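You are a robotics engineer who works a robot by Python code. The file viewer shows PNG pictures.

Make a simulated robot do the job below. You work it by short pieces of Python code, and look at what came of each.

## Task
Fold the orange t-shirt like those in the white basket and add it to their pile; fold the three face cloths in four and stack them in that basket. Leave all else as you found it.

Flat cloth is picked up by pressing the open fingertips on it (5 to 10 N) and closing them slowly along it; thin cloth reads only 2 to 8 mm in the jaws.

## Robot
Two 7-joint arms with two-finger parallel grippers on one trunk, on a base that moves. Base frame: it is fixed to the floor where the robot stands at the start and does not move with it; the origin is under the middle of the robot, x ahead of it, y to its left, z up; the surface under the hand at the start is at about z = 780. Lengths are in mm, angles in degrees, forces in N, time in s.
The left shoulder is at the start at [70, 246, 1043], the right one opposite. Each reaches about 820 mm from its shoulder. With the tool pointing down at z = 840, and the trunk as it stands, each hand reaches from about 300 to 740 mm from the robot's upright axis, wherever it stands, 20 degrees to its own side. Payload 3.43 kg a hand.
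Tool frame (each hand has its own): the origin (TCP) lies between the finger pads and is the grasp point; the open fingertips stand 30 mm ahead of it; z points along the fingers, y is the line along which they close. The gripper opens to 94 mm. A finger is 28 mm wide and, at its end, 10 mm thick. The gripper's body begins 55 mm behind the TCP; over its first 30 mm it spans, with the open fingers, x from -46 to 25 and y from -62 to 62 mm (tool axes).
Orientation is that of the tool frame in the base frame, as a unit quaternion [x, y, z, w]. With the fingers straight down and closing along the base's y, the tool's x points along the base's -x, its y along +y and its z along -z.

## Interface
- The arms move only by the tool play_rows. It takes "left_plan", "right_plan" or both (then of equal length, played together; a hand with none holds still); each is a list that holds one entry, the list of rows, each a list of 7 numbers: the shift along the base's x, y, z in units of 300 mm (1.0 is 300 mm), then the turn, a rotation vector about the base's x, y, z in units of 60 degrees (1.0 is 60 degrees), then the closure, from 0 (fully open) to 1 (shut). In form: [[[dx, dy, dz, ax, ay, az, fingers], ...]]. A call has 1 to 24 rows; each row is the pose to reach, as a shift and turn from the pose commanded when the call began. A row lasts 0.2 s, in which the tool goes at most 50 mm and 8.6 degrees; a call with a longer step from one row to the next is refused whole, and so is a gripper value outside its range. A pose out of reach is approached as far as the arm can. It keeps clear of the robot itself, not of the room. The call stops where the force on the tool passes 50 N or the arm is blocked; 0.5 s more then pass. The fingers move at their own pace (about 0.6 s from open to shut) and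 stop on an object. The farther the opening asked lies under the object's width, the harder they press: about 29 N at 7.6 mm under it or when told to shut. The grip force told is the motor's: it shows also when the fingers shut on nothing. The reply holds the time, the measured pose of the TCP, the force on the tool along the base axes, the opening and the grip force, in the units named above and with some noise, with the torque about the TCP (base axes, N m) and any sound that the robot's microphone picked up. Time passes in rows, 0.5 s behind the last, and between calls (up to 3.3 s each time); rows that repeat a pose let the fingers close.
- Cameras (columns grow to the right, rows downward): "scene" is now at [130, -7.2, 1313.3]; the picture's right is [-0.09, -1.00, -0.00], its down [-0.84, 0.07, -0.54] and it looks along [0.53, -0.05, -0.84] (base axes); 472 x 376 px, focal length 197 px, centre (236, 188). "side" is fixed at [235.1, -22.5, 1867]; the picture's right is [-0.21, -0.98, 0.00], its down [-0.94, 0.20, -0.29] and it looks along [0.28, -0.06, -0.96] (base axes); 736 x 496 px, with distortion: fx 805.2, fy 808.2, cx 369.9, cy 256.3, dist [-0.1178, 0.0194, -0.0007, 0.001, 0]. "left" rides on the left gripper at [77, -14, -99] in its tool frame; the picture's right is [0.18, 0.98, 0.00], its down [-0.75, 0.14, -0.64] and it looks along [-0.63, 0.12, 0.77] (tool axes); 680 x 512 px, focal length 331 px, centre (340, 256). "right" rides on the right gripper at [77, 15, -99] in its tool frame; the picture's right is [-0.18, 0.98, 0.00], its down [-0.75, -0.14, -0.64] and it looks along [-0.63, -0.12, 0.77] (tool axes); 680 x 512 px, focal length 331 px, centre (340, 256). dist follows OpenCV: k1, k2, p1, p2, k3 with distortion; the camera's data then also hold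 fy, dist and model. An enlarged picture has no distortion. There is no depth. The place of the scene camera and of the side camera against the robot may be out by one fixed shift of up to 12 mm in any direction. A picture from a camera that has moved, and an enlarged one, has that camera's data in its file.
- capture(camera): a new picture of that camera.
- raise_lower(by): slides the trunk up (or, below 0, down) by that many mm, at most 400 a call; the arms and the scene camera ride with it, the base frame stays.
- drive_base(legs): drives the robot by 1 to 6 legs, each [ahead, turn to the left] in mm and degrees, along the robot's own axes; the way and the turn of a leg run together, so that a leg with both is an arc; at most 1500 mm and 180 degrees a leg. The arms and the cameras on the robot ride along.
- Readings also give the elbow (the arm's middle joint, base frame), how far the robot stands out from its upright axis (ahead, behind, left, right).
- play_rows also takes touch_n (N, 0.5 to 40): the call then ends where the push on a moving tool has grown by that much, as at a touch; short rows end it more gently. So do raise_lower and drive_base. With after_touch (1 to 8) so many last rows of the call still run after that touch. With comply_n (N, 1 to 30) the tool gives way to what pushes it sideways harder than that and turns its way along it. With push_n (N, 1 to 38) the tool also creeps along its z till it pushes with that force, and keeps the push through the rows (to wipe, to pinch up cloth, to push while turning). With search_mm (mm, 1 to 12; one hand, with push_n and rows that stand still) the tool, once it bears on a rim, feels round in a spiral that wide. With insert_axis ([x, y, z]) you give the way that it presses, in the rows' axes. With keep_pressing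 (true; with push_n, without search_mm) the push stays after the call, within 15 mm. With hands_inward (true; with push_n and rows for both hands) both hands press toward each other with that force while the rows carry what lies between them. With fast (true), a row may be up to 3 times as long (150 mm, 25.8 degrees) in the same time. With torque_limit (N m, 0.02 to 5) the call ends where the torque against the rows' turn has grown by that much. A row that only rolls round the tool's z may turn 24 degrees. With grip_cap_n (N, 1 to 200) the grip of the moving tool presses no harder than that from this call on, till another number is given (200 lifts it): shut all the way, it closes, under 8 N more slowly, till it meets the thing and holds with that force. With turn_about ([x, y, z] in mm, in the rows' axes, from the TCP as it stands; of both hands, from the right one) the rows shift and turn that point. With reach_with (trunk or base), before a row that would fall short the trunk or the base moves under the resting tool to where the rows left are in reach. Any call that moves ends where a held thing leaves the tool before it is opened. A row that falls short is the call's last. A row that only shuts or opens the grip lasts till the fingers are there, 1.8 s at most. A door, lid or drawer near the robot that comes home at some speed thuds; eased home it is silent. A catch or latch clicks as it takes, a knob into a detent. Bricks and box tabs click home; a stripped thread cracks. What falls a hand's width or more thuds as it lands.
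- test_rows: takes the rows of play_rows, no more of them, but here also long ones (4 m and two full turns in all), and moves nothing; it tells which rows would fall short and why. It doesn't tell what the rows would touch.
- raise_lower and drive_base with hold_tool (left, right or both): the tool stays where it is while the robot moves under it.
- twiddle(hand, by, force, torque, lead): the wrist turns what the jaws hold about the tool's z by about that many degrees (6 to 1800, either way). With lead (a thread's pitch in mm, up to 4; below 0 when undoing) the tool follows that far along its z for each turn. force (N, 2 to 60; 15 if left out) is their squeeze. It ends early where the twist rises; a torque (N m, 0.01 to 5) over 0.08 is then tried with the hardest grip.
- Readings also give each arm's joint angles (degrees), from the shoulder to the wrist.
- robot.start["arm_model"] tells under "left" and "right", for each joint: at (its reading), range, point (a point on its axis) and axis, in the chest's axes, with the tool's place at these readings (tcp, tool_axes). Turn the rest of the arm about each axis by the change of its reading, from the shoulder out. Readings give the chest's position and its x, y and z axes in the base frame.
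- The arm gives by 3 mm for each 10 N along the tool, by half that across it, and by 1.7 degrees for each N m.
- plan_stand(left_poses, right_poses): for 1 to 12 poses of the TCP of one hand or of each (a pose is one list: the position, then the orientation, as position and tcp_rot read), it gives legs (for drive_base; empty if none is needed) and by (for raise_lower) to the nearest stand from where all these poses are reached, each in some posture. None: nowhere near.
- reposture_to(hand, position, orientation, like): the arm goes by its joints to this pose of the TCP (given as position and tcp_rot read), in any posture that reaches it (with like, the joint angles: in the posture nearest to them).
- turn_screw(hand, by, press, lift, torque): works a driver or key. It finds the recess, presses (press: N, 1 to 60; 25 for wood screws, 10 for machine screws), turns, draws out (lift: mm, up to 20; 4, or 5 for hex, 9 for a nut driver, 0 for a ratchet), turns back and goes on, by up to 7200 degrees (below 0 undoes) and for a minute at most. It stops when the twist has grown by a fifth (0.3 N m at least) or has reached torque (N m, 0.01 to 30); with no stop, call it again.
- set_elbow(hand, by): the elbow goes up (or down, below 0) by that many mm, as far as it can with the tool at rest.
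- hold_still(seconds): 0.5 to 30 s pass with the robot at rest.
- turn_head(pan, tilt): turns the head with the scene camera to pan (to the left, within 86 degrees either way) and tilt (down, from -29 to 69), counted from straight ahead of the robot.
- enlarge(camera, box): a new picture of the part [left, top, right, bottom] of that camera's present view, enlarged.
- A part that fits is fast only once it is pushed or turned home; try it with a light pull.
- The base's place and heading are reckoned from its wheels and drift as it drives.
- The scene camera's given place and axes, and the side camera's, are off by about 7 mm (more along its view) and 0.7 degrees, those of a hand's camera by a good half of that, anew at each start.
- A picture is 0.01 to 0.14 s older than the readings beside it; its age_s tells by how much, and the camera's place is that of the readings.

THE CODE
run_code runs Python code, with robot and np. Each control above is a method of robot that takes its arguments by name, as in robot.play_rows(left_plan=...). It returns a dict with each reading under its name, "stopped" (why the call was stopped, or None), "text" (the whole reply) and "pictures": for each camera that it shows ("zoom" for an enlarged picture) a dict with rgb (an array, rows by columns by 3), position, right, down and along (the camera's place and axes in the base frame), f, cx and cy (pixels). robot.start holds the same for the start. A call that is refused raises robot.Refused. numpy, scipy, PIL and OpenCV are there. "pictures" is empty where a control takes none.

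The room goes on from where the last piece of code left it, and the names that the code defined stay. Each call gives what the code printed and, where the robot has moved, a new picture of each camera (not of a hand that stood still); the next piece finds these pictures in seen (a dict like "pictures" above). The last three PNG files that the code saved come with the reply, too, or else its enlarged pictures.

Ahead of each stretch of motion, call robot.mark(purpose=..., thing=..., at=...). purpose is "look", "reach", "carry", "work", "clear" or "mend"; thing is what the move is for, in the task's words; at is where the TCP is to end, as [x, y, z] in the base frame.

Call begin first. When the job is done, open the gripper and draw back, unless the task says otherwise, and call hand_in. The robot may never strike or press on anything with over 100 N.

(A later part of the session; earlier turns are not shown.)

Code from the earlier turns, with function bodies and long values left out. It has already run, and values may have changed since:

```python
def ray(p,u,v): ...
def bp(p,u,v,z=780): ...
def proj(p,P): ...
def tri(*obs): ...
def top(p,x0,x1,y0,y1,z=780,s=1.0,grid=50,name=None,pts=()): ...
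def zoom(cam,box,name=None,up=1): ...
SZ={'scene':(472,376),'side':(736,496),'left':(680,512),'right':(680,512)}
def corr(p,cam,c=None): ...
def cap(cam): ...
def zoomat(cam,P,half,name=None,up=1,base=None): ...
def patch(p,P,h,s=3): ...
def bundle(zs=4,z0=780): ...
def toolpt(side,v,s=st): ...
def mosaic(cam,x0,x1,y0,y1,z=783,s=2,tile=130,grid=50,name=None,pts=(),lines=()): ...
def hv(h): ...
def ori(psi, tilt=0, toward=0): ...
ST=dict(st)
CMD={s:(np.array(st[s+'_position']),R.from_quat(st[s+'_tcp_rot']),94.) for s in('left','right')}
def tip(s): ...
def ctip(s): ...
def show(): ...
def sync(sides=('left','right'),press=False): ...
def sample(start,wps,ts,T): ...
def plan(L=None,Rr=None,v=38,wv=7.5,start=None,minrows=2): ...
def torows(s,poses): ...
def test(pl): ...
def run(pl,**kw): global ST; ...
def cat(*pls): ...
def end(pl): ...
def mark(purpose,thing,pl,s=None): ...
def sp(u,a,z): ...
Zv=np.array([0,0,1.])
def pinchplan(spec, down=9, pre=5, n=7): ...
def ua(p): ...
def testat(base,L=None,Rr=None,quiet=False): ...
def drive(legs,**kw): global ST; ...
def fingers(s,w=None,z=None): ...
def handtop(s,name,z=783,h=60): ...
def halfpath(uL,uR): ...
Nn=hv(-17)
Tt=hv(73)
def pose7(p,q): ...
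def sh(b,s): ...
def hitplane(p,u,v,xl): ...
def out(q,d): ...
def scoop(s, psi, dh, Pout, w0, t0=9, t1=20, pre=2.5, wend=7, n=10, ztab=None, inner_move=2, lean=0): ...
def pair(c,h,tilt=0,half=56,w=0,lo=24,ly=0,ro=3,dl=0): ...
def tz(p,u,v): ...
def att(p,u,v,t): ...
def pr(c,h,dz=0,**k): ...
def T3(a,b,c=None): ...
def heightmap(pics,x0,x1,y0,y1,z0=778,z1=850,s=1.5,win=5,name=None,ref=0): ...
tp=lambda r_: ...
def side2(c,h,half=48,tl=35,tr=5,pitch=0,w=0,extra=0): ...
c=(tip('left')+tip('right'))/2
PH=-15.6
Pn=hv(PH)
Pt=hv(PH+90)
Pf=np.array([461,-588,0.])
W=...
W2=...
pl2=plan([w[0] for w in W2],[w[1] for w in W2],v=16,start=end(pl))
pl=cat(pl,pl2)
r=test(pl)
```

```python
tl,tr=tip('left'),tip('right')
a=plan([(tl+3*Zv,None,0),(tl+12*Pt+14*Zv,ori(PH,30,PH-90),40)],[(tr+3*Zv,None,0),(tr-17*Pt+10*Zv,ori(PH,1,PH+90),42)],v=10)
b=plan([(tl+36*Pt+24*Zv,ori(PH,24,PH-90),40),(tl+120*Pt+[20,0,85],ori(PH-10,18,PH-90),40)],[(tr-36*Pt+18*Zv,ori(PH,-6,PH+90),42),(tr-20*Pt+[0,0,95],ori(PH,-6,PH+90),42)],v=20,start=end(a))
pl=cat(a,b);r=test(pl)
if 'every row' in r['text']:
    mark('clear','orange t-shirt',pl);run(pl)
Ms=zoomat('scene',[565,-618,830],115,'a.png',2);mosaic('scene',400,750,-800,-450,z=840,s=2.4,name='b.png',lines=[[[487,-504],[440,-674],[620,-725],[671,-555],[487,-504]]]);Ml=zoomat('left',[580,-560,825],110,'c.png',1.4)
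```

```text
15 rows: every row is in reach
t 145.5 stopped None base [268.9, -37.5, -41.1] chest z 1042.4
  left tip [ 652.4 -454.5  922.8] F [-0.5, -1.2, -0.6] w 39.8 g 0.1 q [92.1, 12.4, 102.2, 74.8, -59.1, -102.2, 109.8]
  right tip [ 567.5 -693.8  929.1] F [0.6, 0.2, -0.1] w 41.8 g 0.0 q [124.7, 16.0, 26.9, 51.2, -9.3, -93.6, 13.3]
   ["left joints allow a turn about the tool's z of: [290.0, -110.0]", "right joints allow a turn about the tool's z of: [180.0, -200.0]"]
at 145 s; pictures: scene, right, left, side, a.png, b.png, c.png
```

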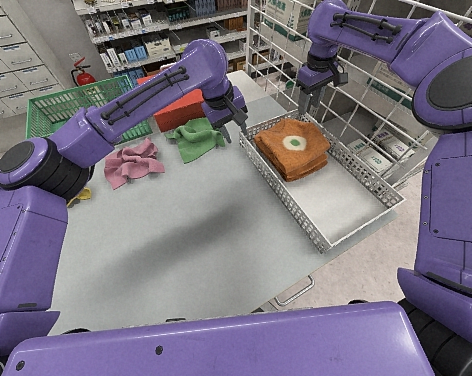

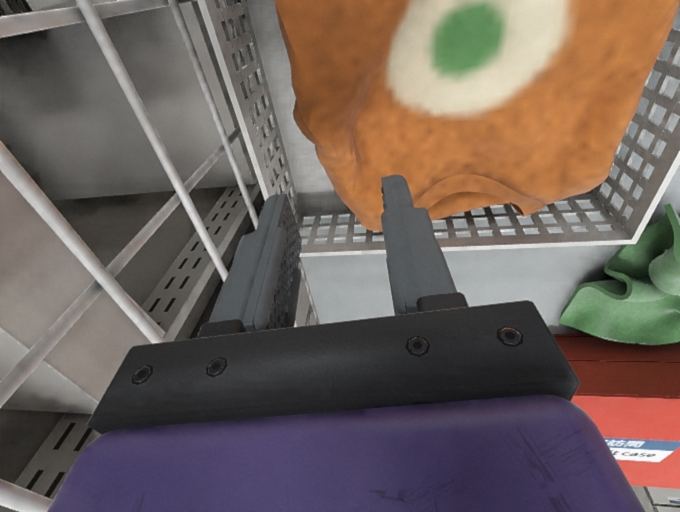

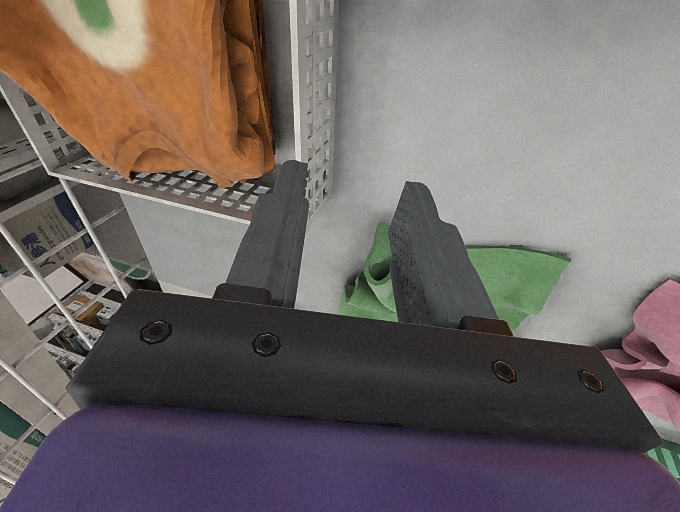

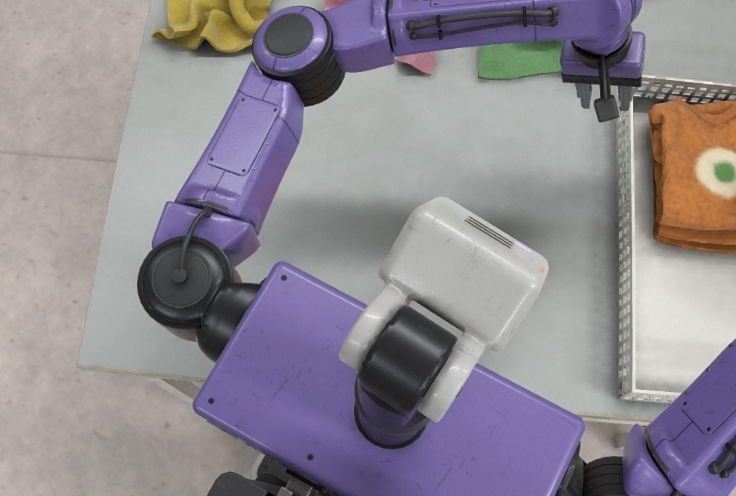

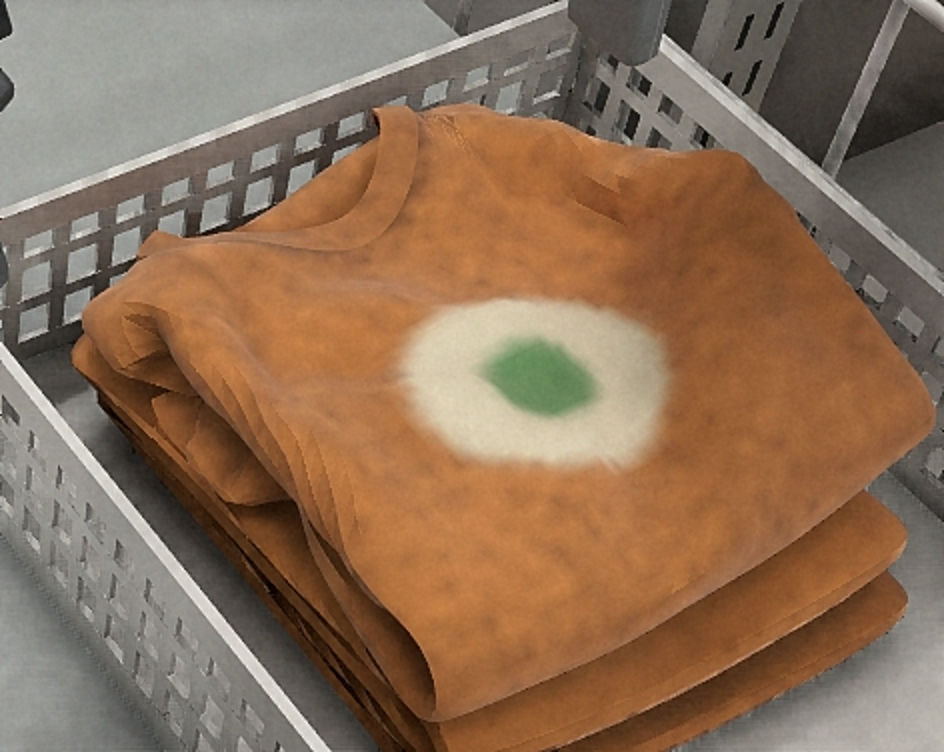

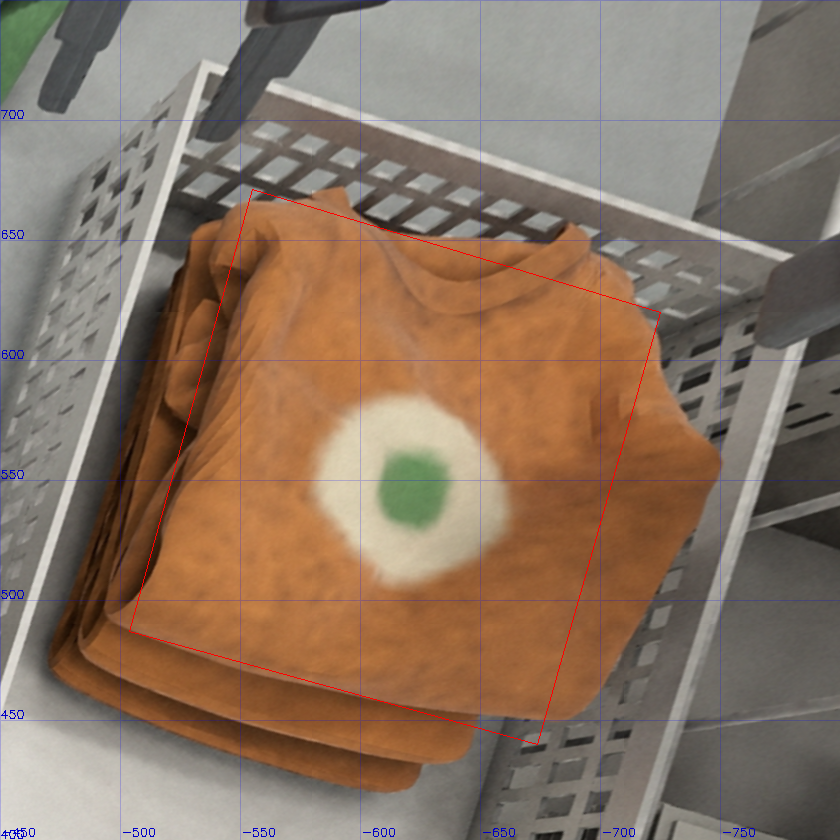

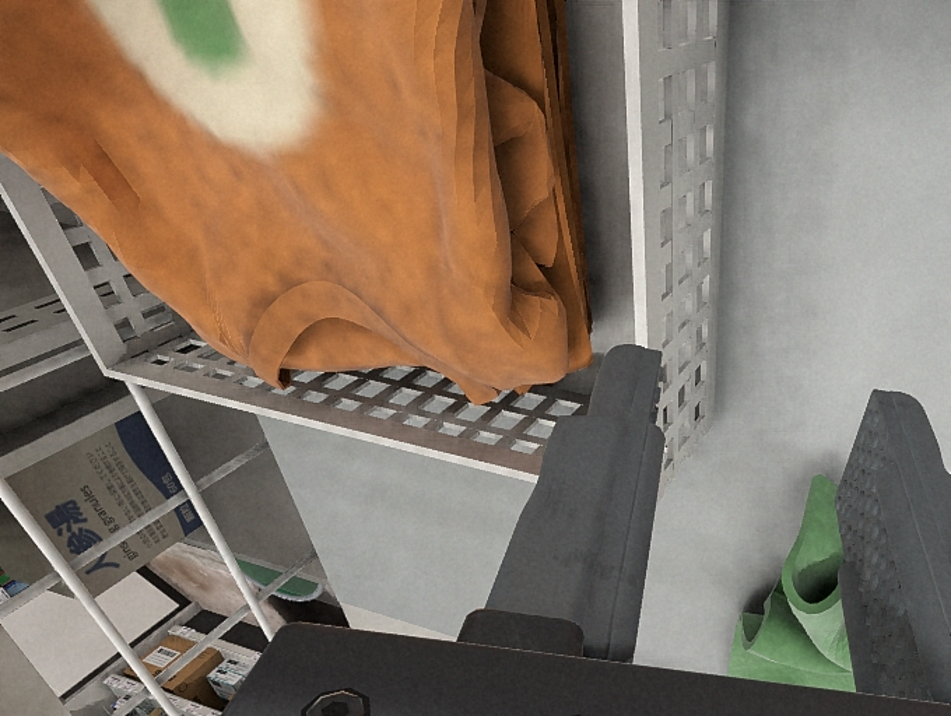

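```python
Cc=[555,-630,845]
PP=[zoomat(c,Cc,130) for c in('scene','side','left','right')]
Z=heightmap(PP,430,690,-760,-480,z0=800,z1=900,name='a.png')
Mr=corr(zoom('right',[250,0,680,260],'b.png',1.4),'right')
B={c:cap(c) for c in SZ}
print('print',tri((Ms,540/2,377/2),(B['right'],468,38),(B['side'],724,171)))
print('right hump',tri((Ms,738/2,153/2),(B['right'],291,66)),tri((Ms,738/2,153/2),(B['right'],278,5)))
print('tipR',tri((Ms,375/2,110/2),(B['left'],124,180)))
```

```text
print (array([ 545.7, -614.5,  847.2]), [2.5, 3.8, 6.3])
right hump (array([ 522.4, -689. ,  892.6]), [13.6, 13.6]) (array([ 508.9, -671.8,  912.4]), [21.4, 21.4])
tipR (array([ 643.5, -662.3,  866.4]), [3.8, 3.8])
at 145 s; pictures: a.png, b.png
```

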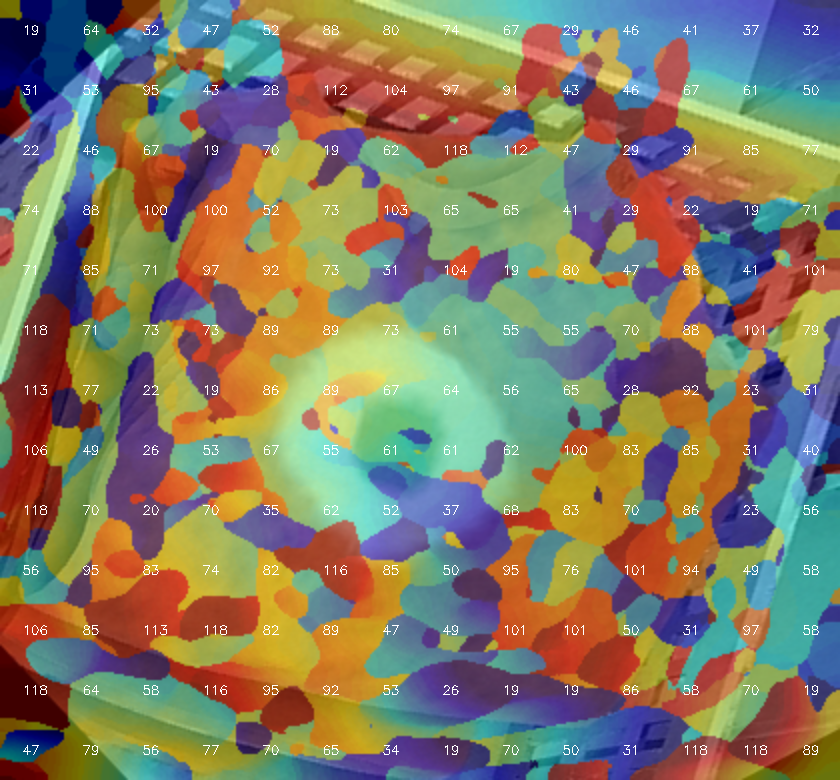

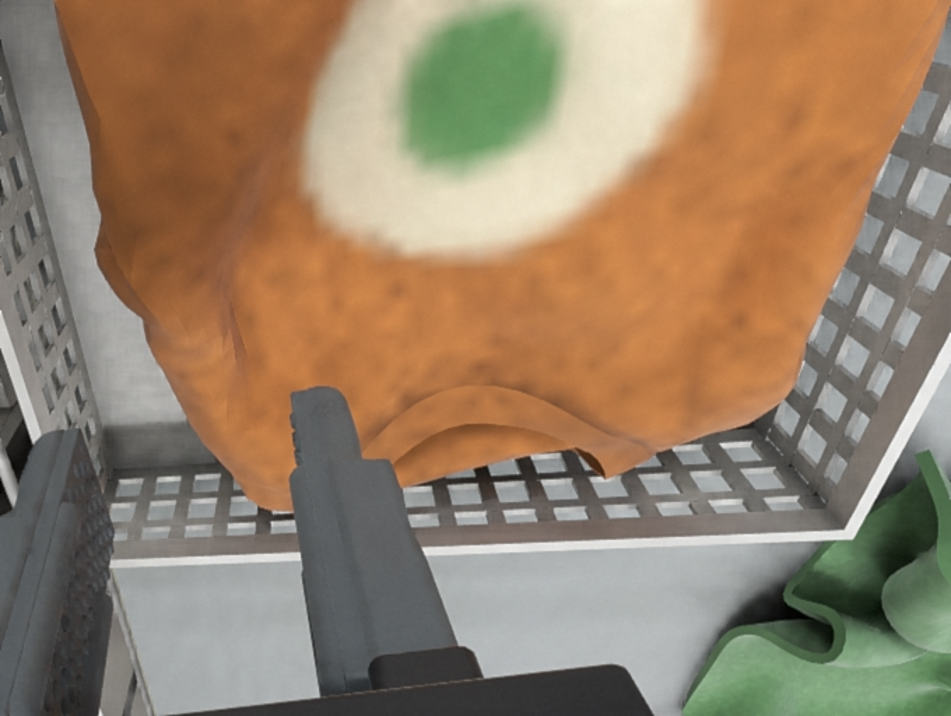

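```python
Ms=zoomat('scene',[590,-545,840],62,'a.png',2.2);Md=zoomat('side',[590,-545,840],100,'b.png',1.4);Ml=corr(zoom('left',[130,0,330,200],'c.png',1.5),'left')
```

```text
at 145 s; pictures: a.png, b.png, c.png
```

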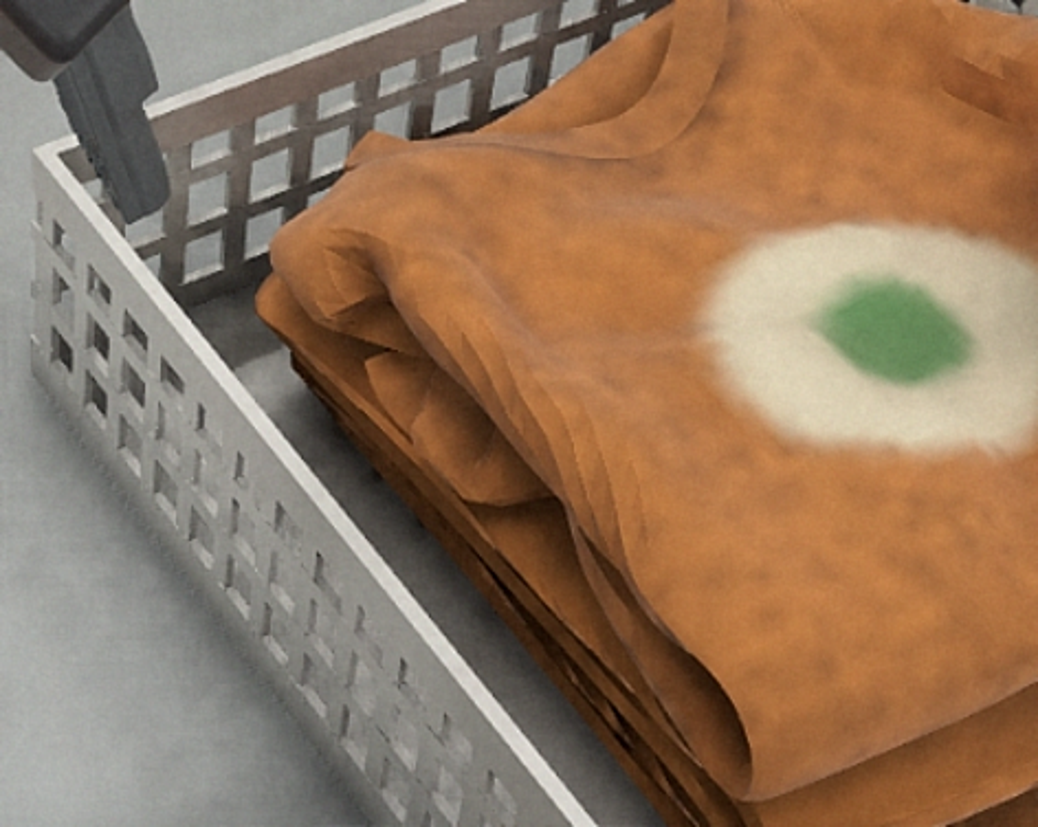

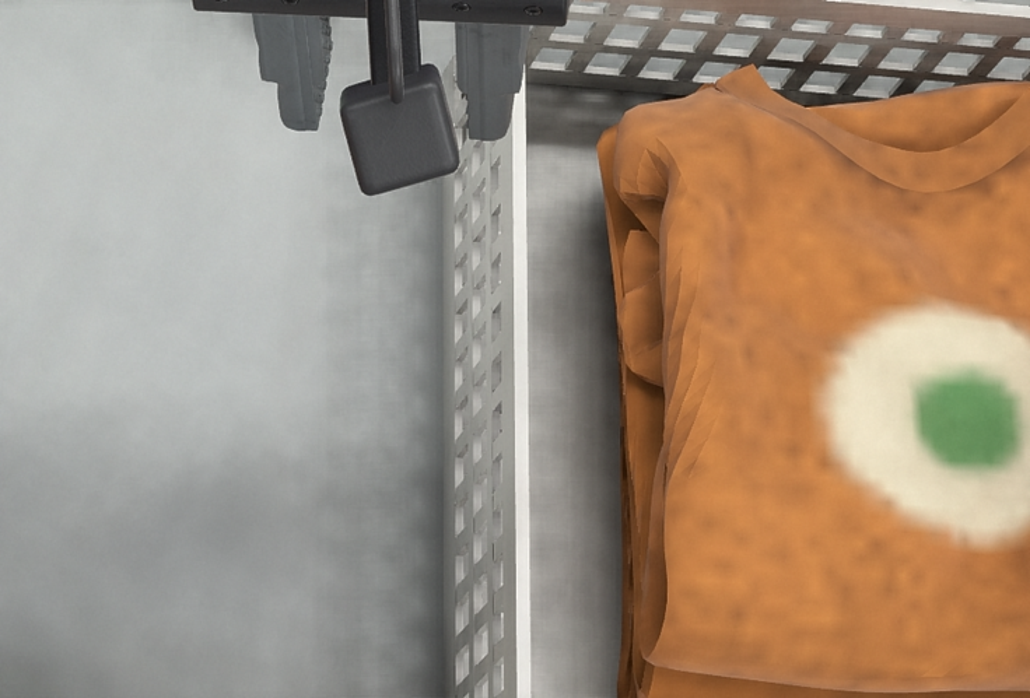

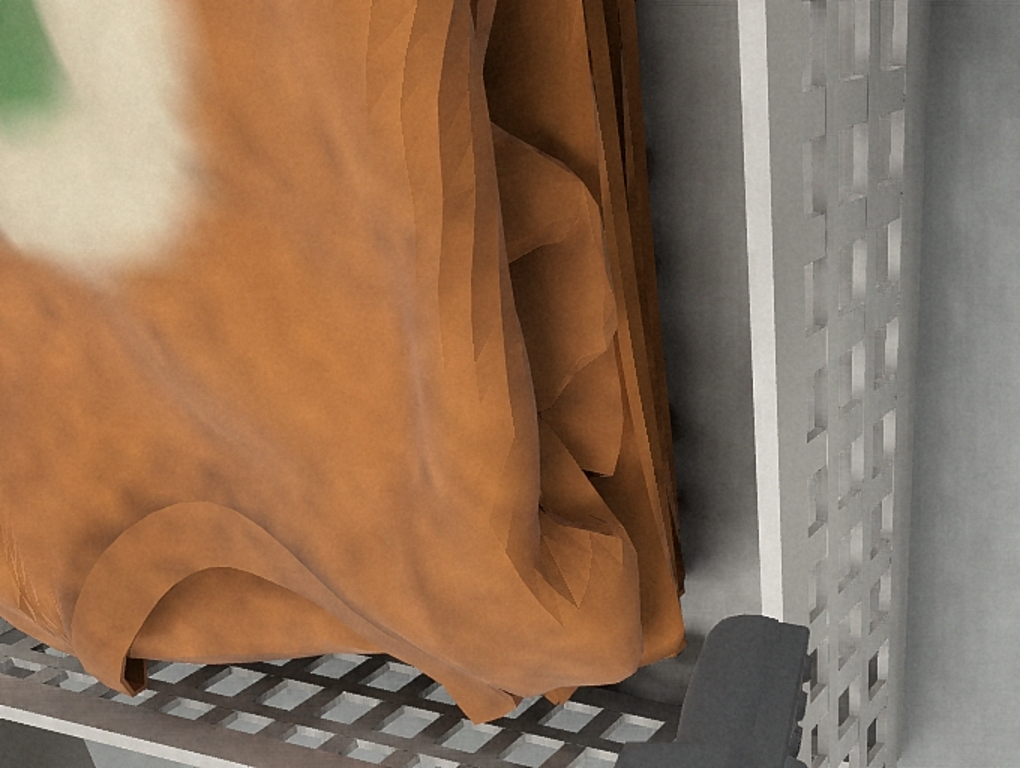

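```python
def pp(f,l,z): return Pf+f*Pn+l*Pt+z*Zv
pl=plan([(pp(138,66,900),ori(PH,22,PH-90),8),(pp(138,62,875),ori(PH,20,PH-90),8),(pp(138,72,836),None,8)],[(pp(105,-62,900),ori(PH,0,0),8),(pp(105,-64,875),ori(PH),8),(pp(105,-74,834),None,8)],v=20)
r=test(pl)
if 'every row' in r['text']:
    mark('work','orange t-shirt',pl);run(pl)
    run({s:[CMD[s]]*4 for s in('left','right')},push_n=10)
    zoomat('scene',[565,-618,830],115,'c.png',2)
    tl,tr=tip('left'),tip('right')
    pl=plan([(tl+35*Zv+10*Pt,None,8),(tl+75*Zv+75*Pt,None,8)],[(tr+35*Zv,None,8),(tr+85*Zv,None,8)],v=24);run(pl)
Ms=zoomat('scene',[565,-618,830],115,'a.png',2);
PP=[zoomat(c,Cc,130) for c in('scene','left','right')]
Z=heightmap(PP,430,690,-760,-480,z0=800,z1=900,name='b.png',win=7)
```

```text
12 rows: every row is in reach
t 148.7 stopped None base [268.9, -37.5, -41.1] chest z 1044.2
  left tip [ 612.7 -554.7  837.3] F [0.2, -0.7, 2.3] w 7.5 g 0.1 q [85.7, -11.1, 98.8, 43.2, -70.5, -87.4, 104.5]
  right tip [ 543.  -686.1  837.6] F [0.8, 1.9, 6.6] w 7.4 g 0.1 q [120.0, 22.8, 27.2, 60.6, -14.6, -80.9, 8.4]
   ["left joints allow a turn about the tool's z of: [270.0, -70.0]", "right joints allow a turn about the tool's z of: [190.0, -200.0]"]
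t 149.8 stopped None base [268.9, -37.5, -41.1] chest z 1044.3
  left tip [ 612.3 -555.4  835.3] F [1.6, -0.3, 6.8] w 7.4 g 0.0 q [85.6, -11.5, 98.5, 42.6, -70.6, -86.9, 104.0]
  right tip [ 542.8 -685.8  836.9] F [0.3, 1.0, 8.5] w 7.4 g 0.1 q [119.9, 22.8, 27.2, 60.5, -14.7, -80.7, 8.4]
   ["left joints allow a turn about the tool's z of: [270.0, -70.0]", "right joints allow a turn about the tool's z of: [190.0, -200.0]"]
t 152.4 stopped None base [268.9, -37.5, -41.1] chest z 1040.7
  left tip [ 633.3 -484.6  907.8] F [0.1, -0.4, -0.4] w 7.7 g 0.0 q [91.5, 7.6, 100.5, 70.3, -62.4, -96.3, 117.7]
  right tip [ 542.4 -687.5  919.5] F [0.5, 0.6, -0.3] w 7.4 g 0.1 q [126.9, 21.8, 27.6, 56.9, -7.5, -93.5, 11.7]
   ["left joints allow a turn about the tool's z of: [290.0, -100.0]", "right joints allow a turn about the tool's z of: [180.0, -210.0]"]
at 152 s; pictures: scene, right, left, side, c.png, a.png, b.png
```

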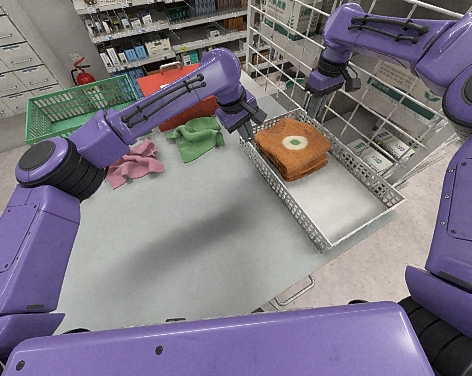

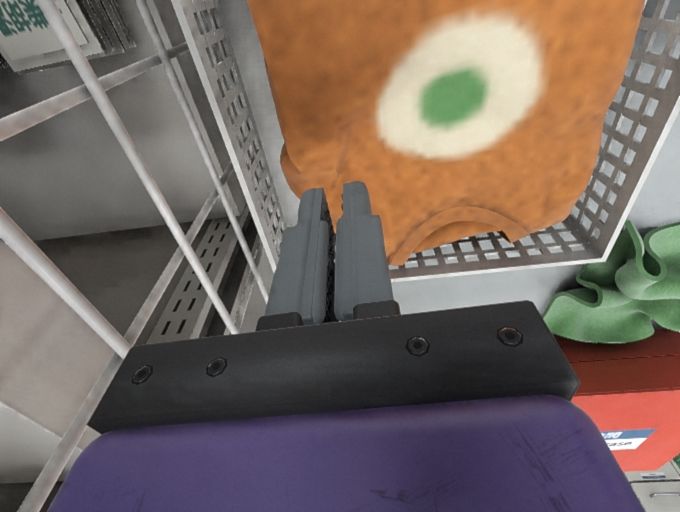

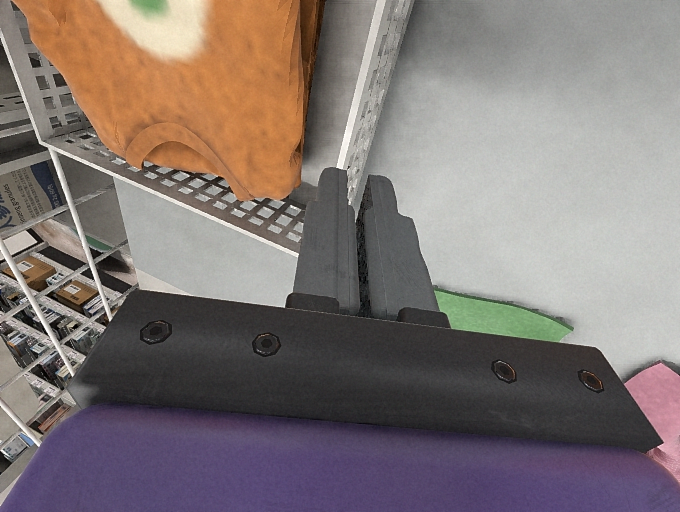

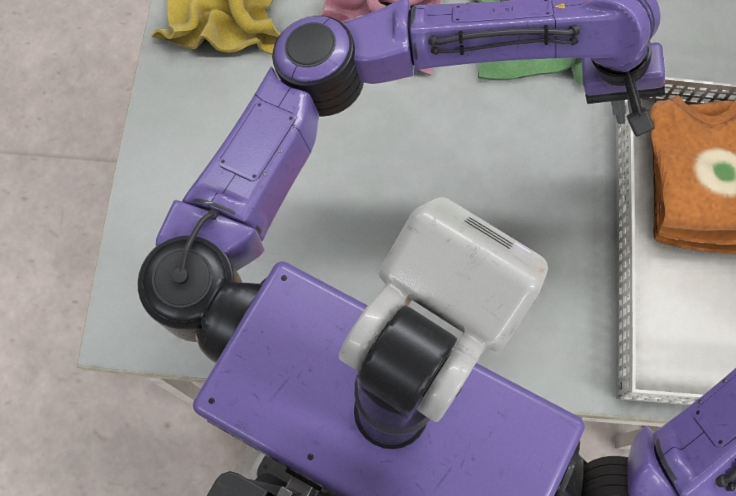

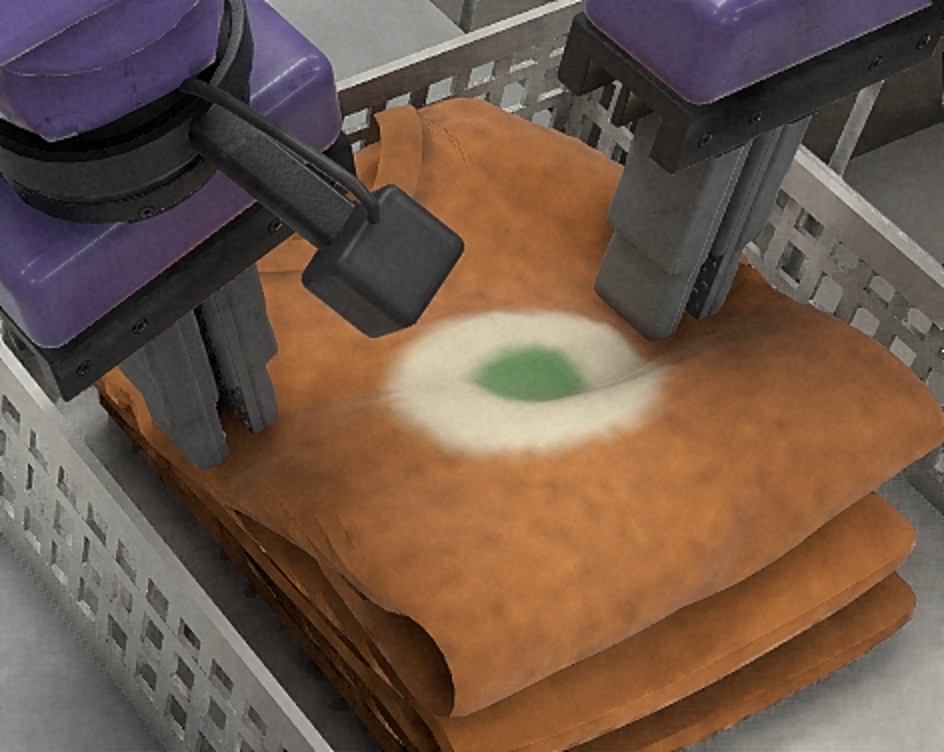

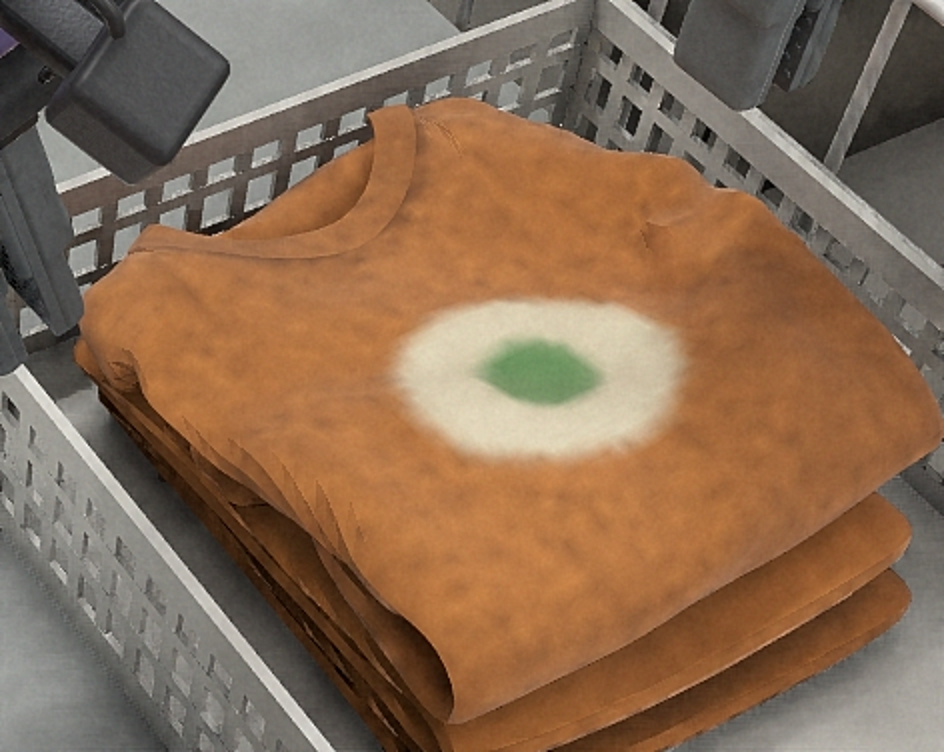

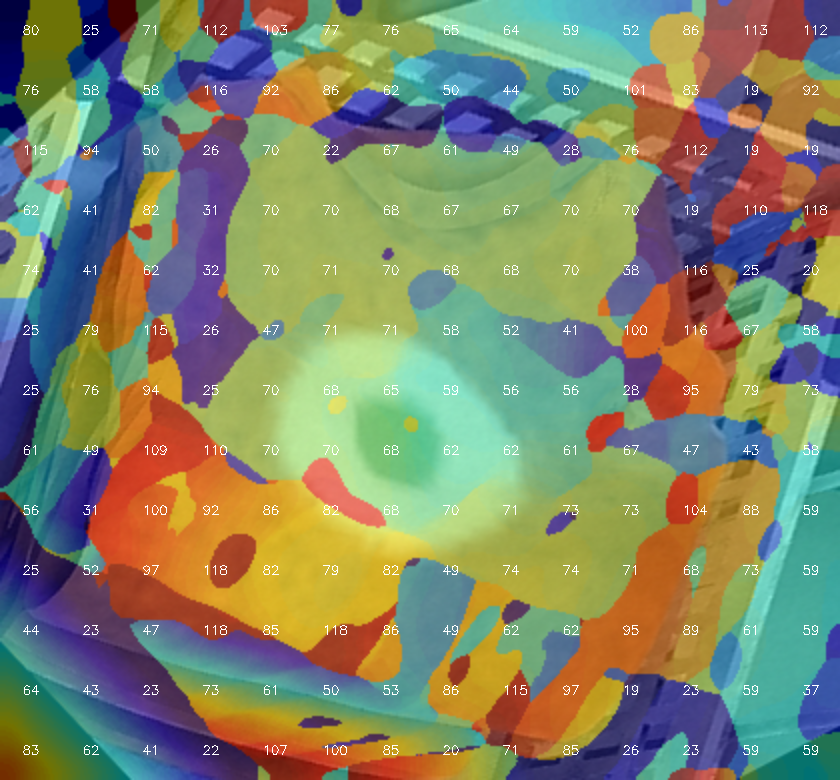

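```python
pl=plan([(pp(45,62,895),ori(PH,30,PH-90),8),(pp(34,52,868),ori(PH,32,PH-90),8),(pp(32,52,836),None,8)],[(pp(45,-48,895),ori(PH,3,PH+90),20),(pp(34,-45,868),None,20),(pp(32,-45,832),None,20)],v=24)
r=test(pl)
if 'every row' in r['text']:
    mark('work','orange t-shirt',pl);run(pl)
    run({s:[CMD[s]]*3 for s in('left','right')},push_n=10)
    tl,tr=tip('left'),tip('right')
    pl=plan([(tl+45*Zv+10*Pt,None,8),([640,-380,925],ori(PH-25,15,PH-90),30)],[(tr+50*Zv,None,20),([520,-540,925],ori(PH+30),30)],v=34);r=test(pl)
    mark('clear','orange t-shirt',pl);run(pl)
Ms=zoomat('scene',[565,-618,830],115,'a.png',2);
mosaic('scene',400,750,-800,-450,z=848,s=2.4,name='b.png',lines=[[[487,-504],[440,-674],[620,-725],[671,-555],[487,-504]]]);
zoomat('scene',[850,-420,800],130,'c.png',2);
```

```text
10 rows: every row is in reach
t 154.8 stopped None base [268.9, -37.5, -41.1] chest z 1043.4
  left tip [ 505.9 -547.1  840.1] F [2.6, -1.8, 13.5] w 6.2 g 0.1 q [82.7, -3.9, 95.5, 72.1, -85.0, -73.1, 122.7]
  right tip [ 480.  -640.5  836.6] F [0.2, -0.4, 13.7] w 19.5 g 0.1 q [133.6, 33.5, 22.6, 85.3, -22.1, -73.0, 11.4]
   ["left joints allow a turn about the tool's z of: [290.0, -50.0]", "right joints allow a turn about the tool's z of: [210.0, -210.0]"]
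t 156.0 stopped None base [268.9, -37.5, -41.1] chest z 1043.0
  left tip [ 505.9 -546.6  840.2] F [1.8, -1.8, 13.9] w 6.2 g 0.1 q [82.8, -3.7, 95.5, 72.3, -85.0, -73.0, 122.7]
  right tip [ 479.4 -640.4  837.1] F [1.0, 0.5, 10.7] w 19.4 g 0.0 q [133.8, 33.6, 22.6, 85.4, -22.0, -73.1, 11.4]
   ["left joints allow a turn about the tool's z of: [290.0, -50.0]", "right joints allow a turn about the tool's z of: [210.0, -210.0]"]
10 rows: every row is in reach
t 158.7 stopped None base [268.9, -37.5, -41.1] chest z 1041.7
  left tip [ 641.  -379.7  921. ] F [0.6, -0.6, 0.2] w 30.9 g 0.1 q [93.2, 24.3, 100.9, 93.9, -54.2, -106.0, 104.2]
  right tip [ 519.4 -541.4  923.4] F [0.2, -0.3, -0.1] w 29.4 g 0.2 q [143.7, 28.3, 33.0, 94.7, -18.9, -83.4, 1.8]
   ["left joints allow a turn about the tool's z of: [300.0, -140.0]", "right joints allow a turn about the tool's z of: [210.0, -230.0]"]
at 159 s; pictures: scene, right, left, side, a.png, b.png, c.png
```

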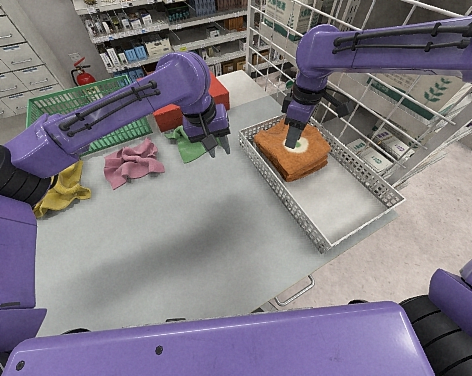

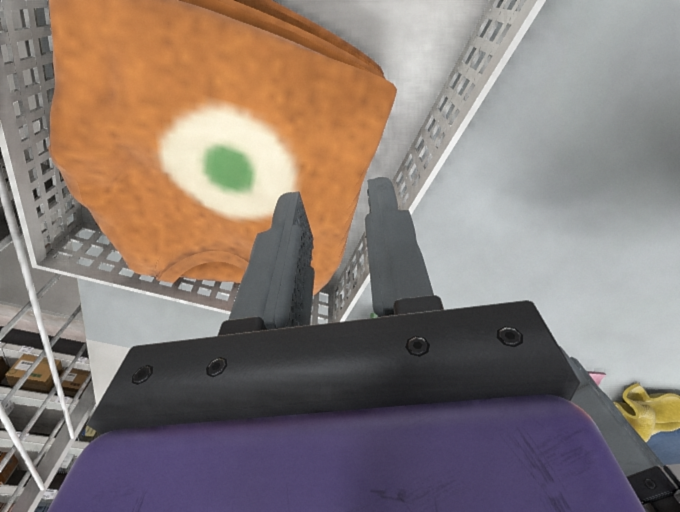

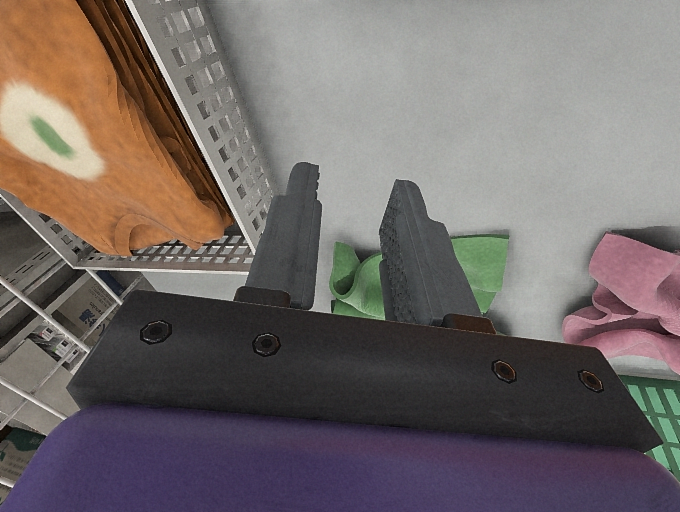

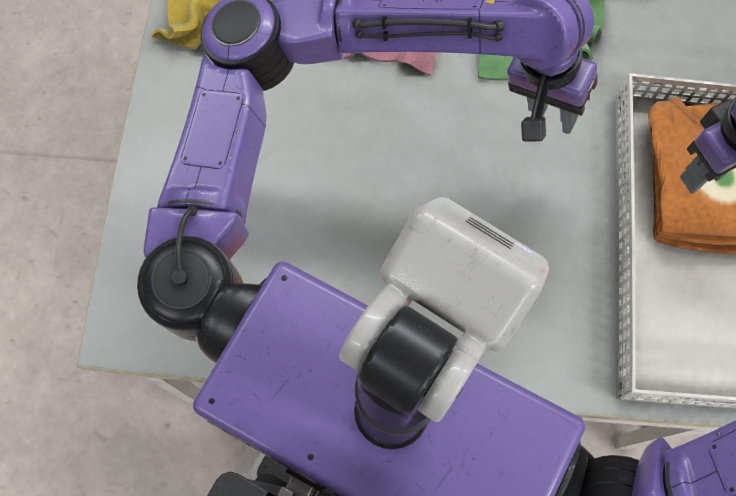

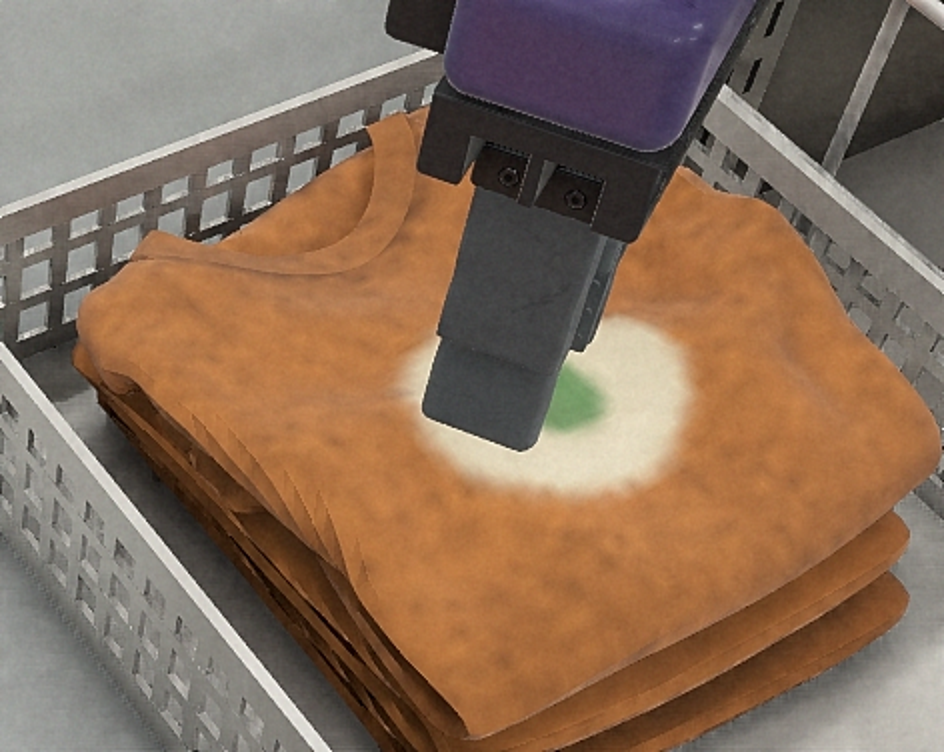

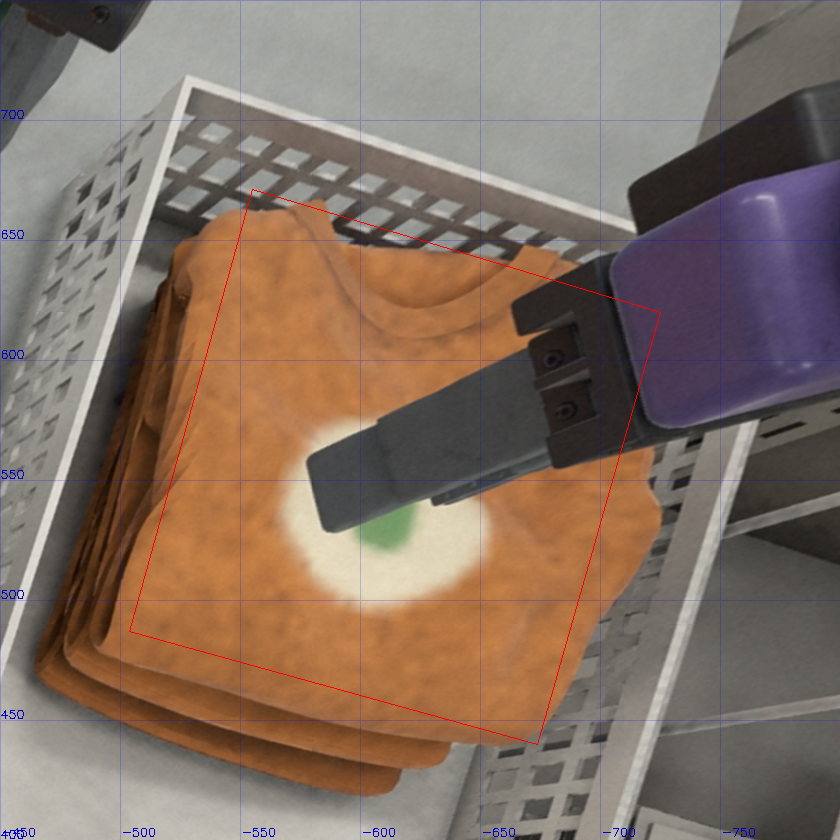

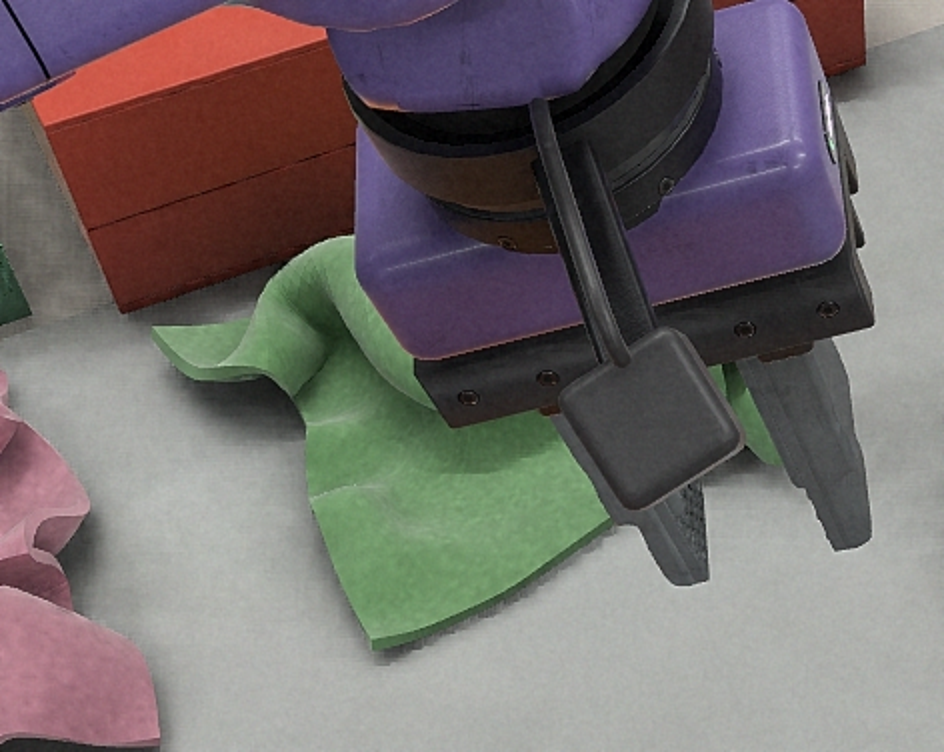

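```python
robot.mark(purpose='reach',thing='green face cloth',at=[755,-480,815])
drive([[0,23]])
m1=mosaic('side',700,1000,-580,-50,z=784,s=2,name='a.png');m2=mosaic('scene',700,1000,-580,-50,z=784,s=2,name='b.png');
Ms=zoomat('scene',[830,-430,800],115,'c.png',2);
```

```text
t 160.5 stopped None base [264.5, -40.6, -17.5] chest z 1041.7
  left tip [ 745.9 -199.4  920.5] F [0.2, 0.6, 0.0] w 30.9 g 0.0 q [93.3, 24.5, 100.7, 94.0, -54.2, -105.8, 104.1]
  right tip [ 699.7 -396.3  922.8] F [-0.1, 1.3, -0.2] w 29.4 g 0.1 q [143.6, 28.2, 33.0, 94.6, -18.8, -83.4, 1.7]
at 160 s; pictures: scene, right, left, side, a.png, b.png, c.png
```

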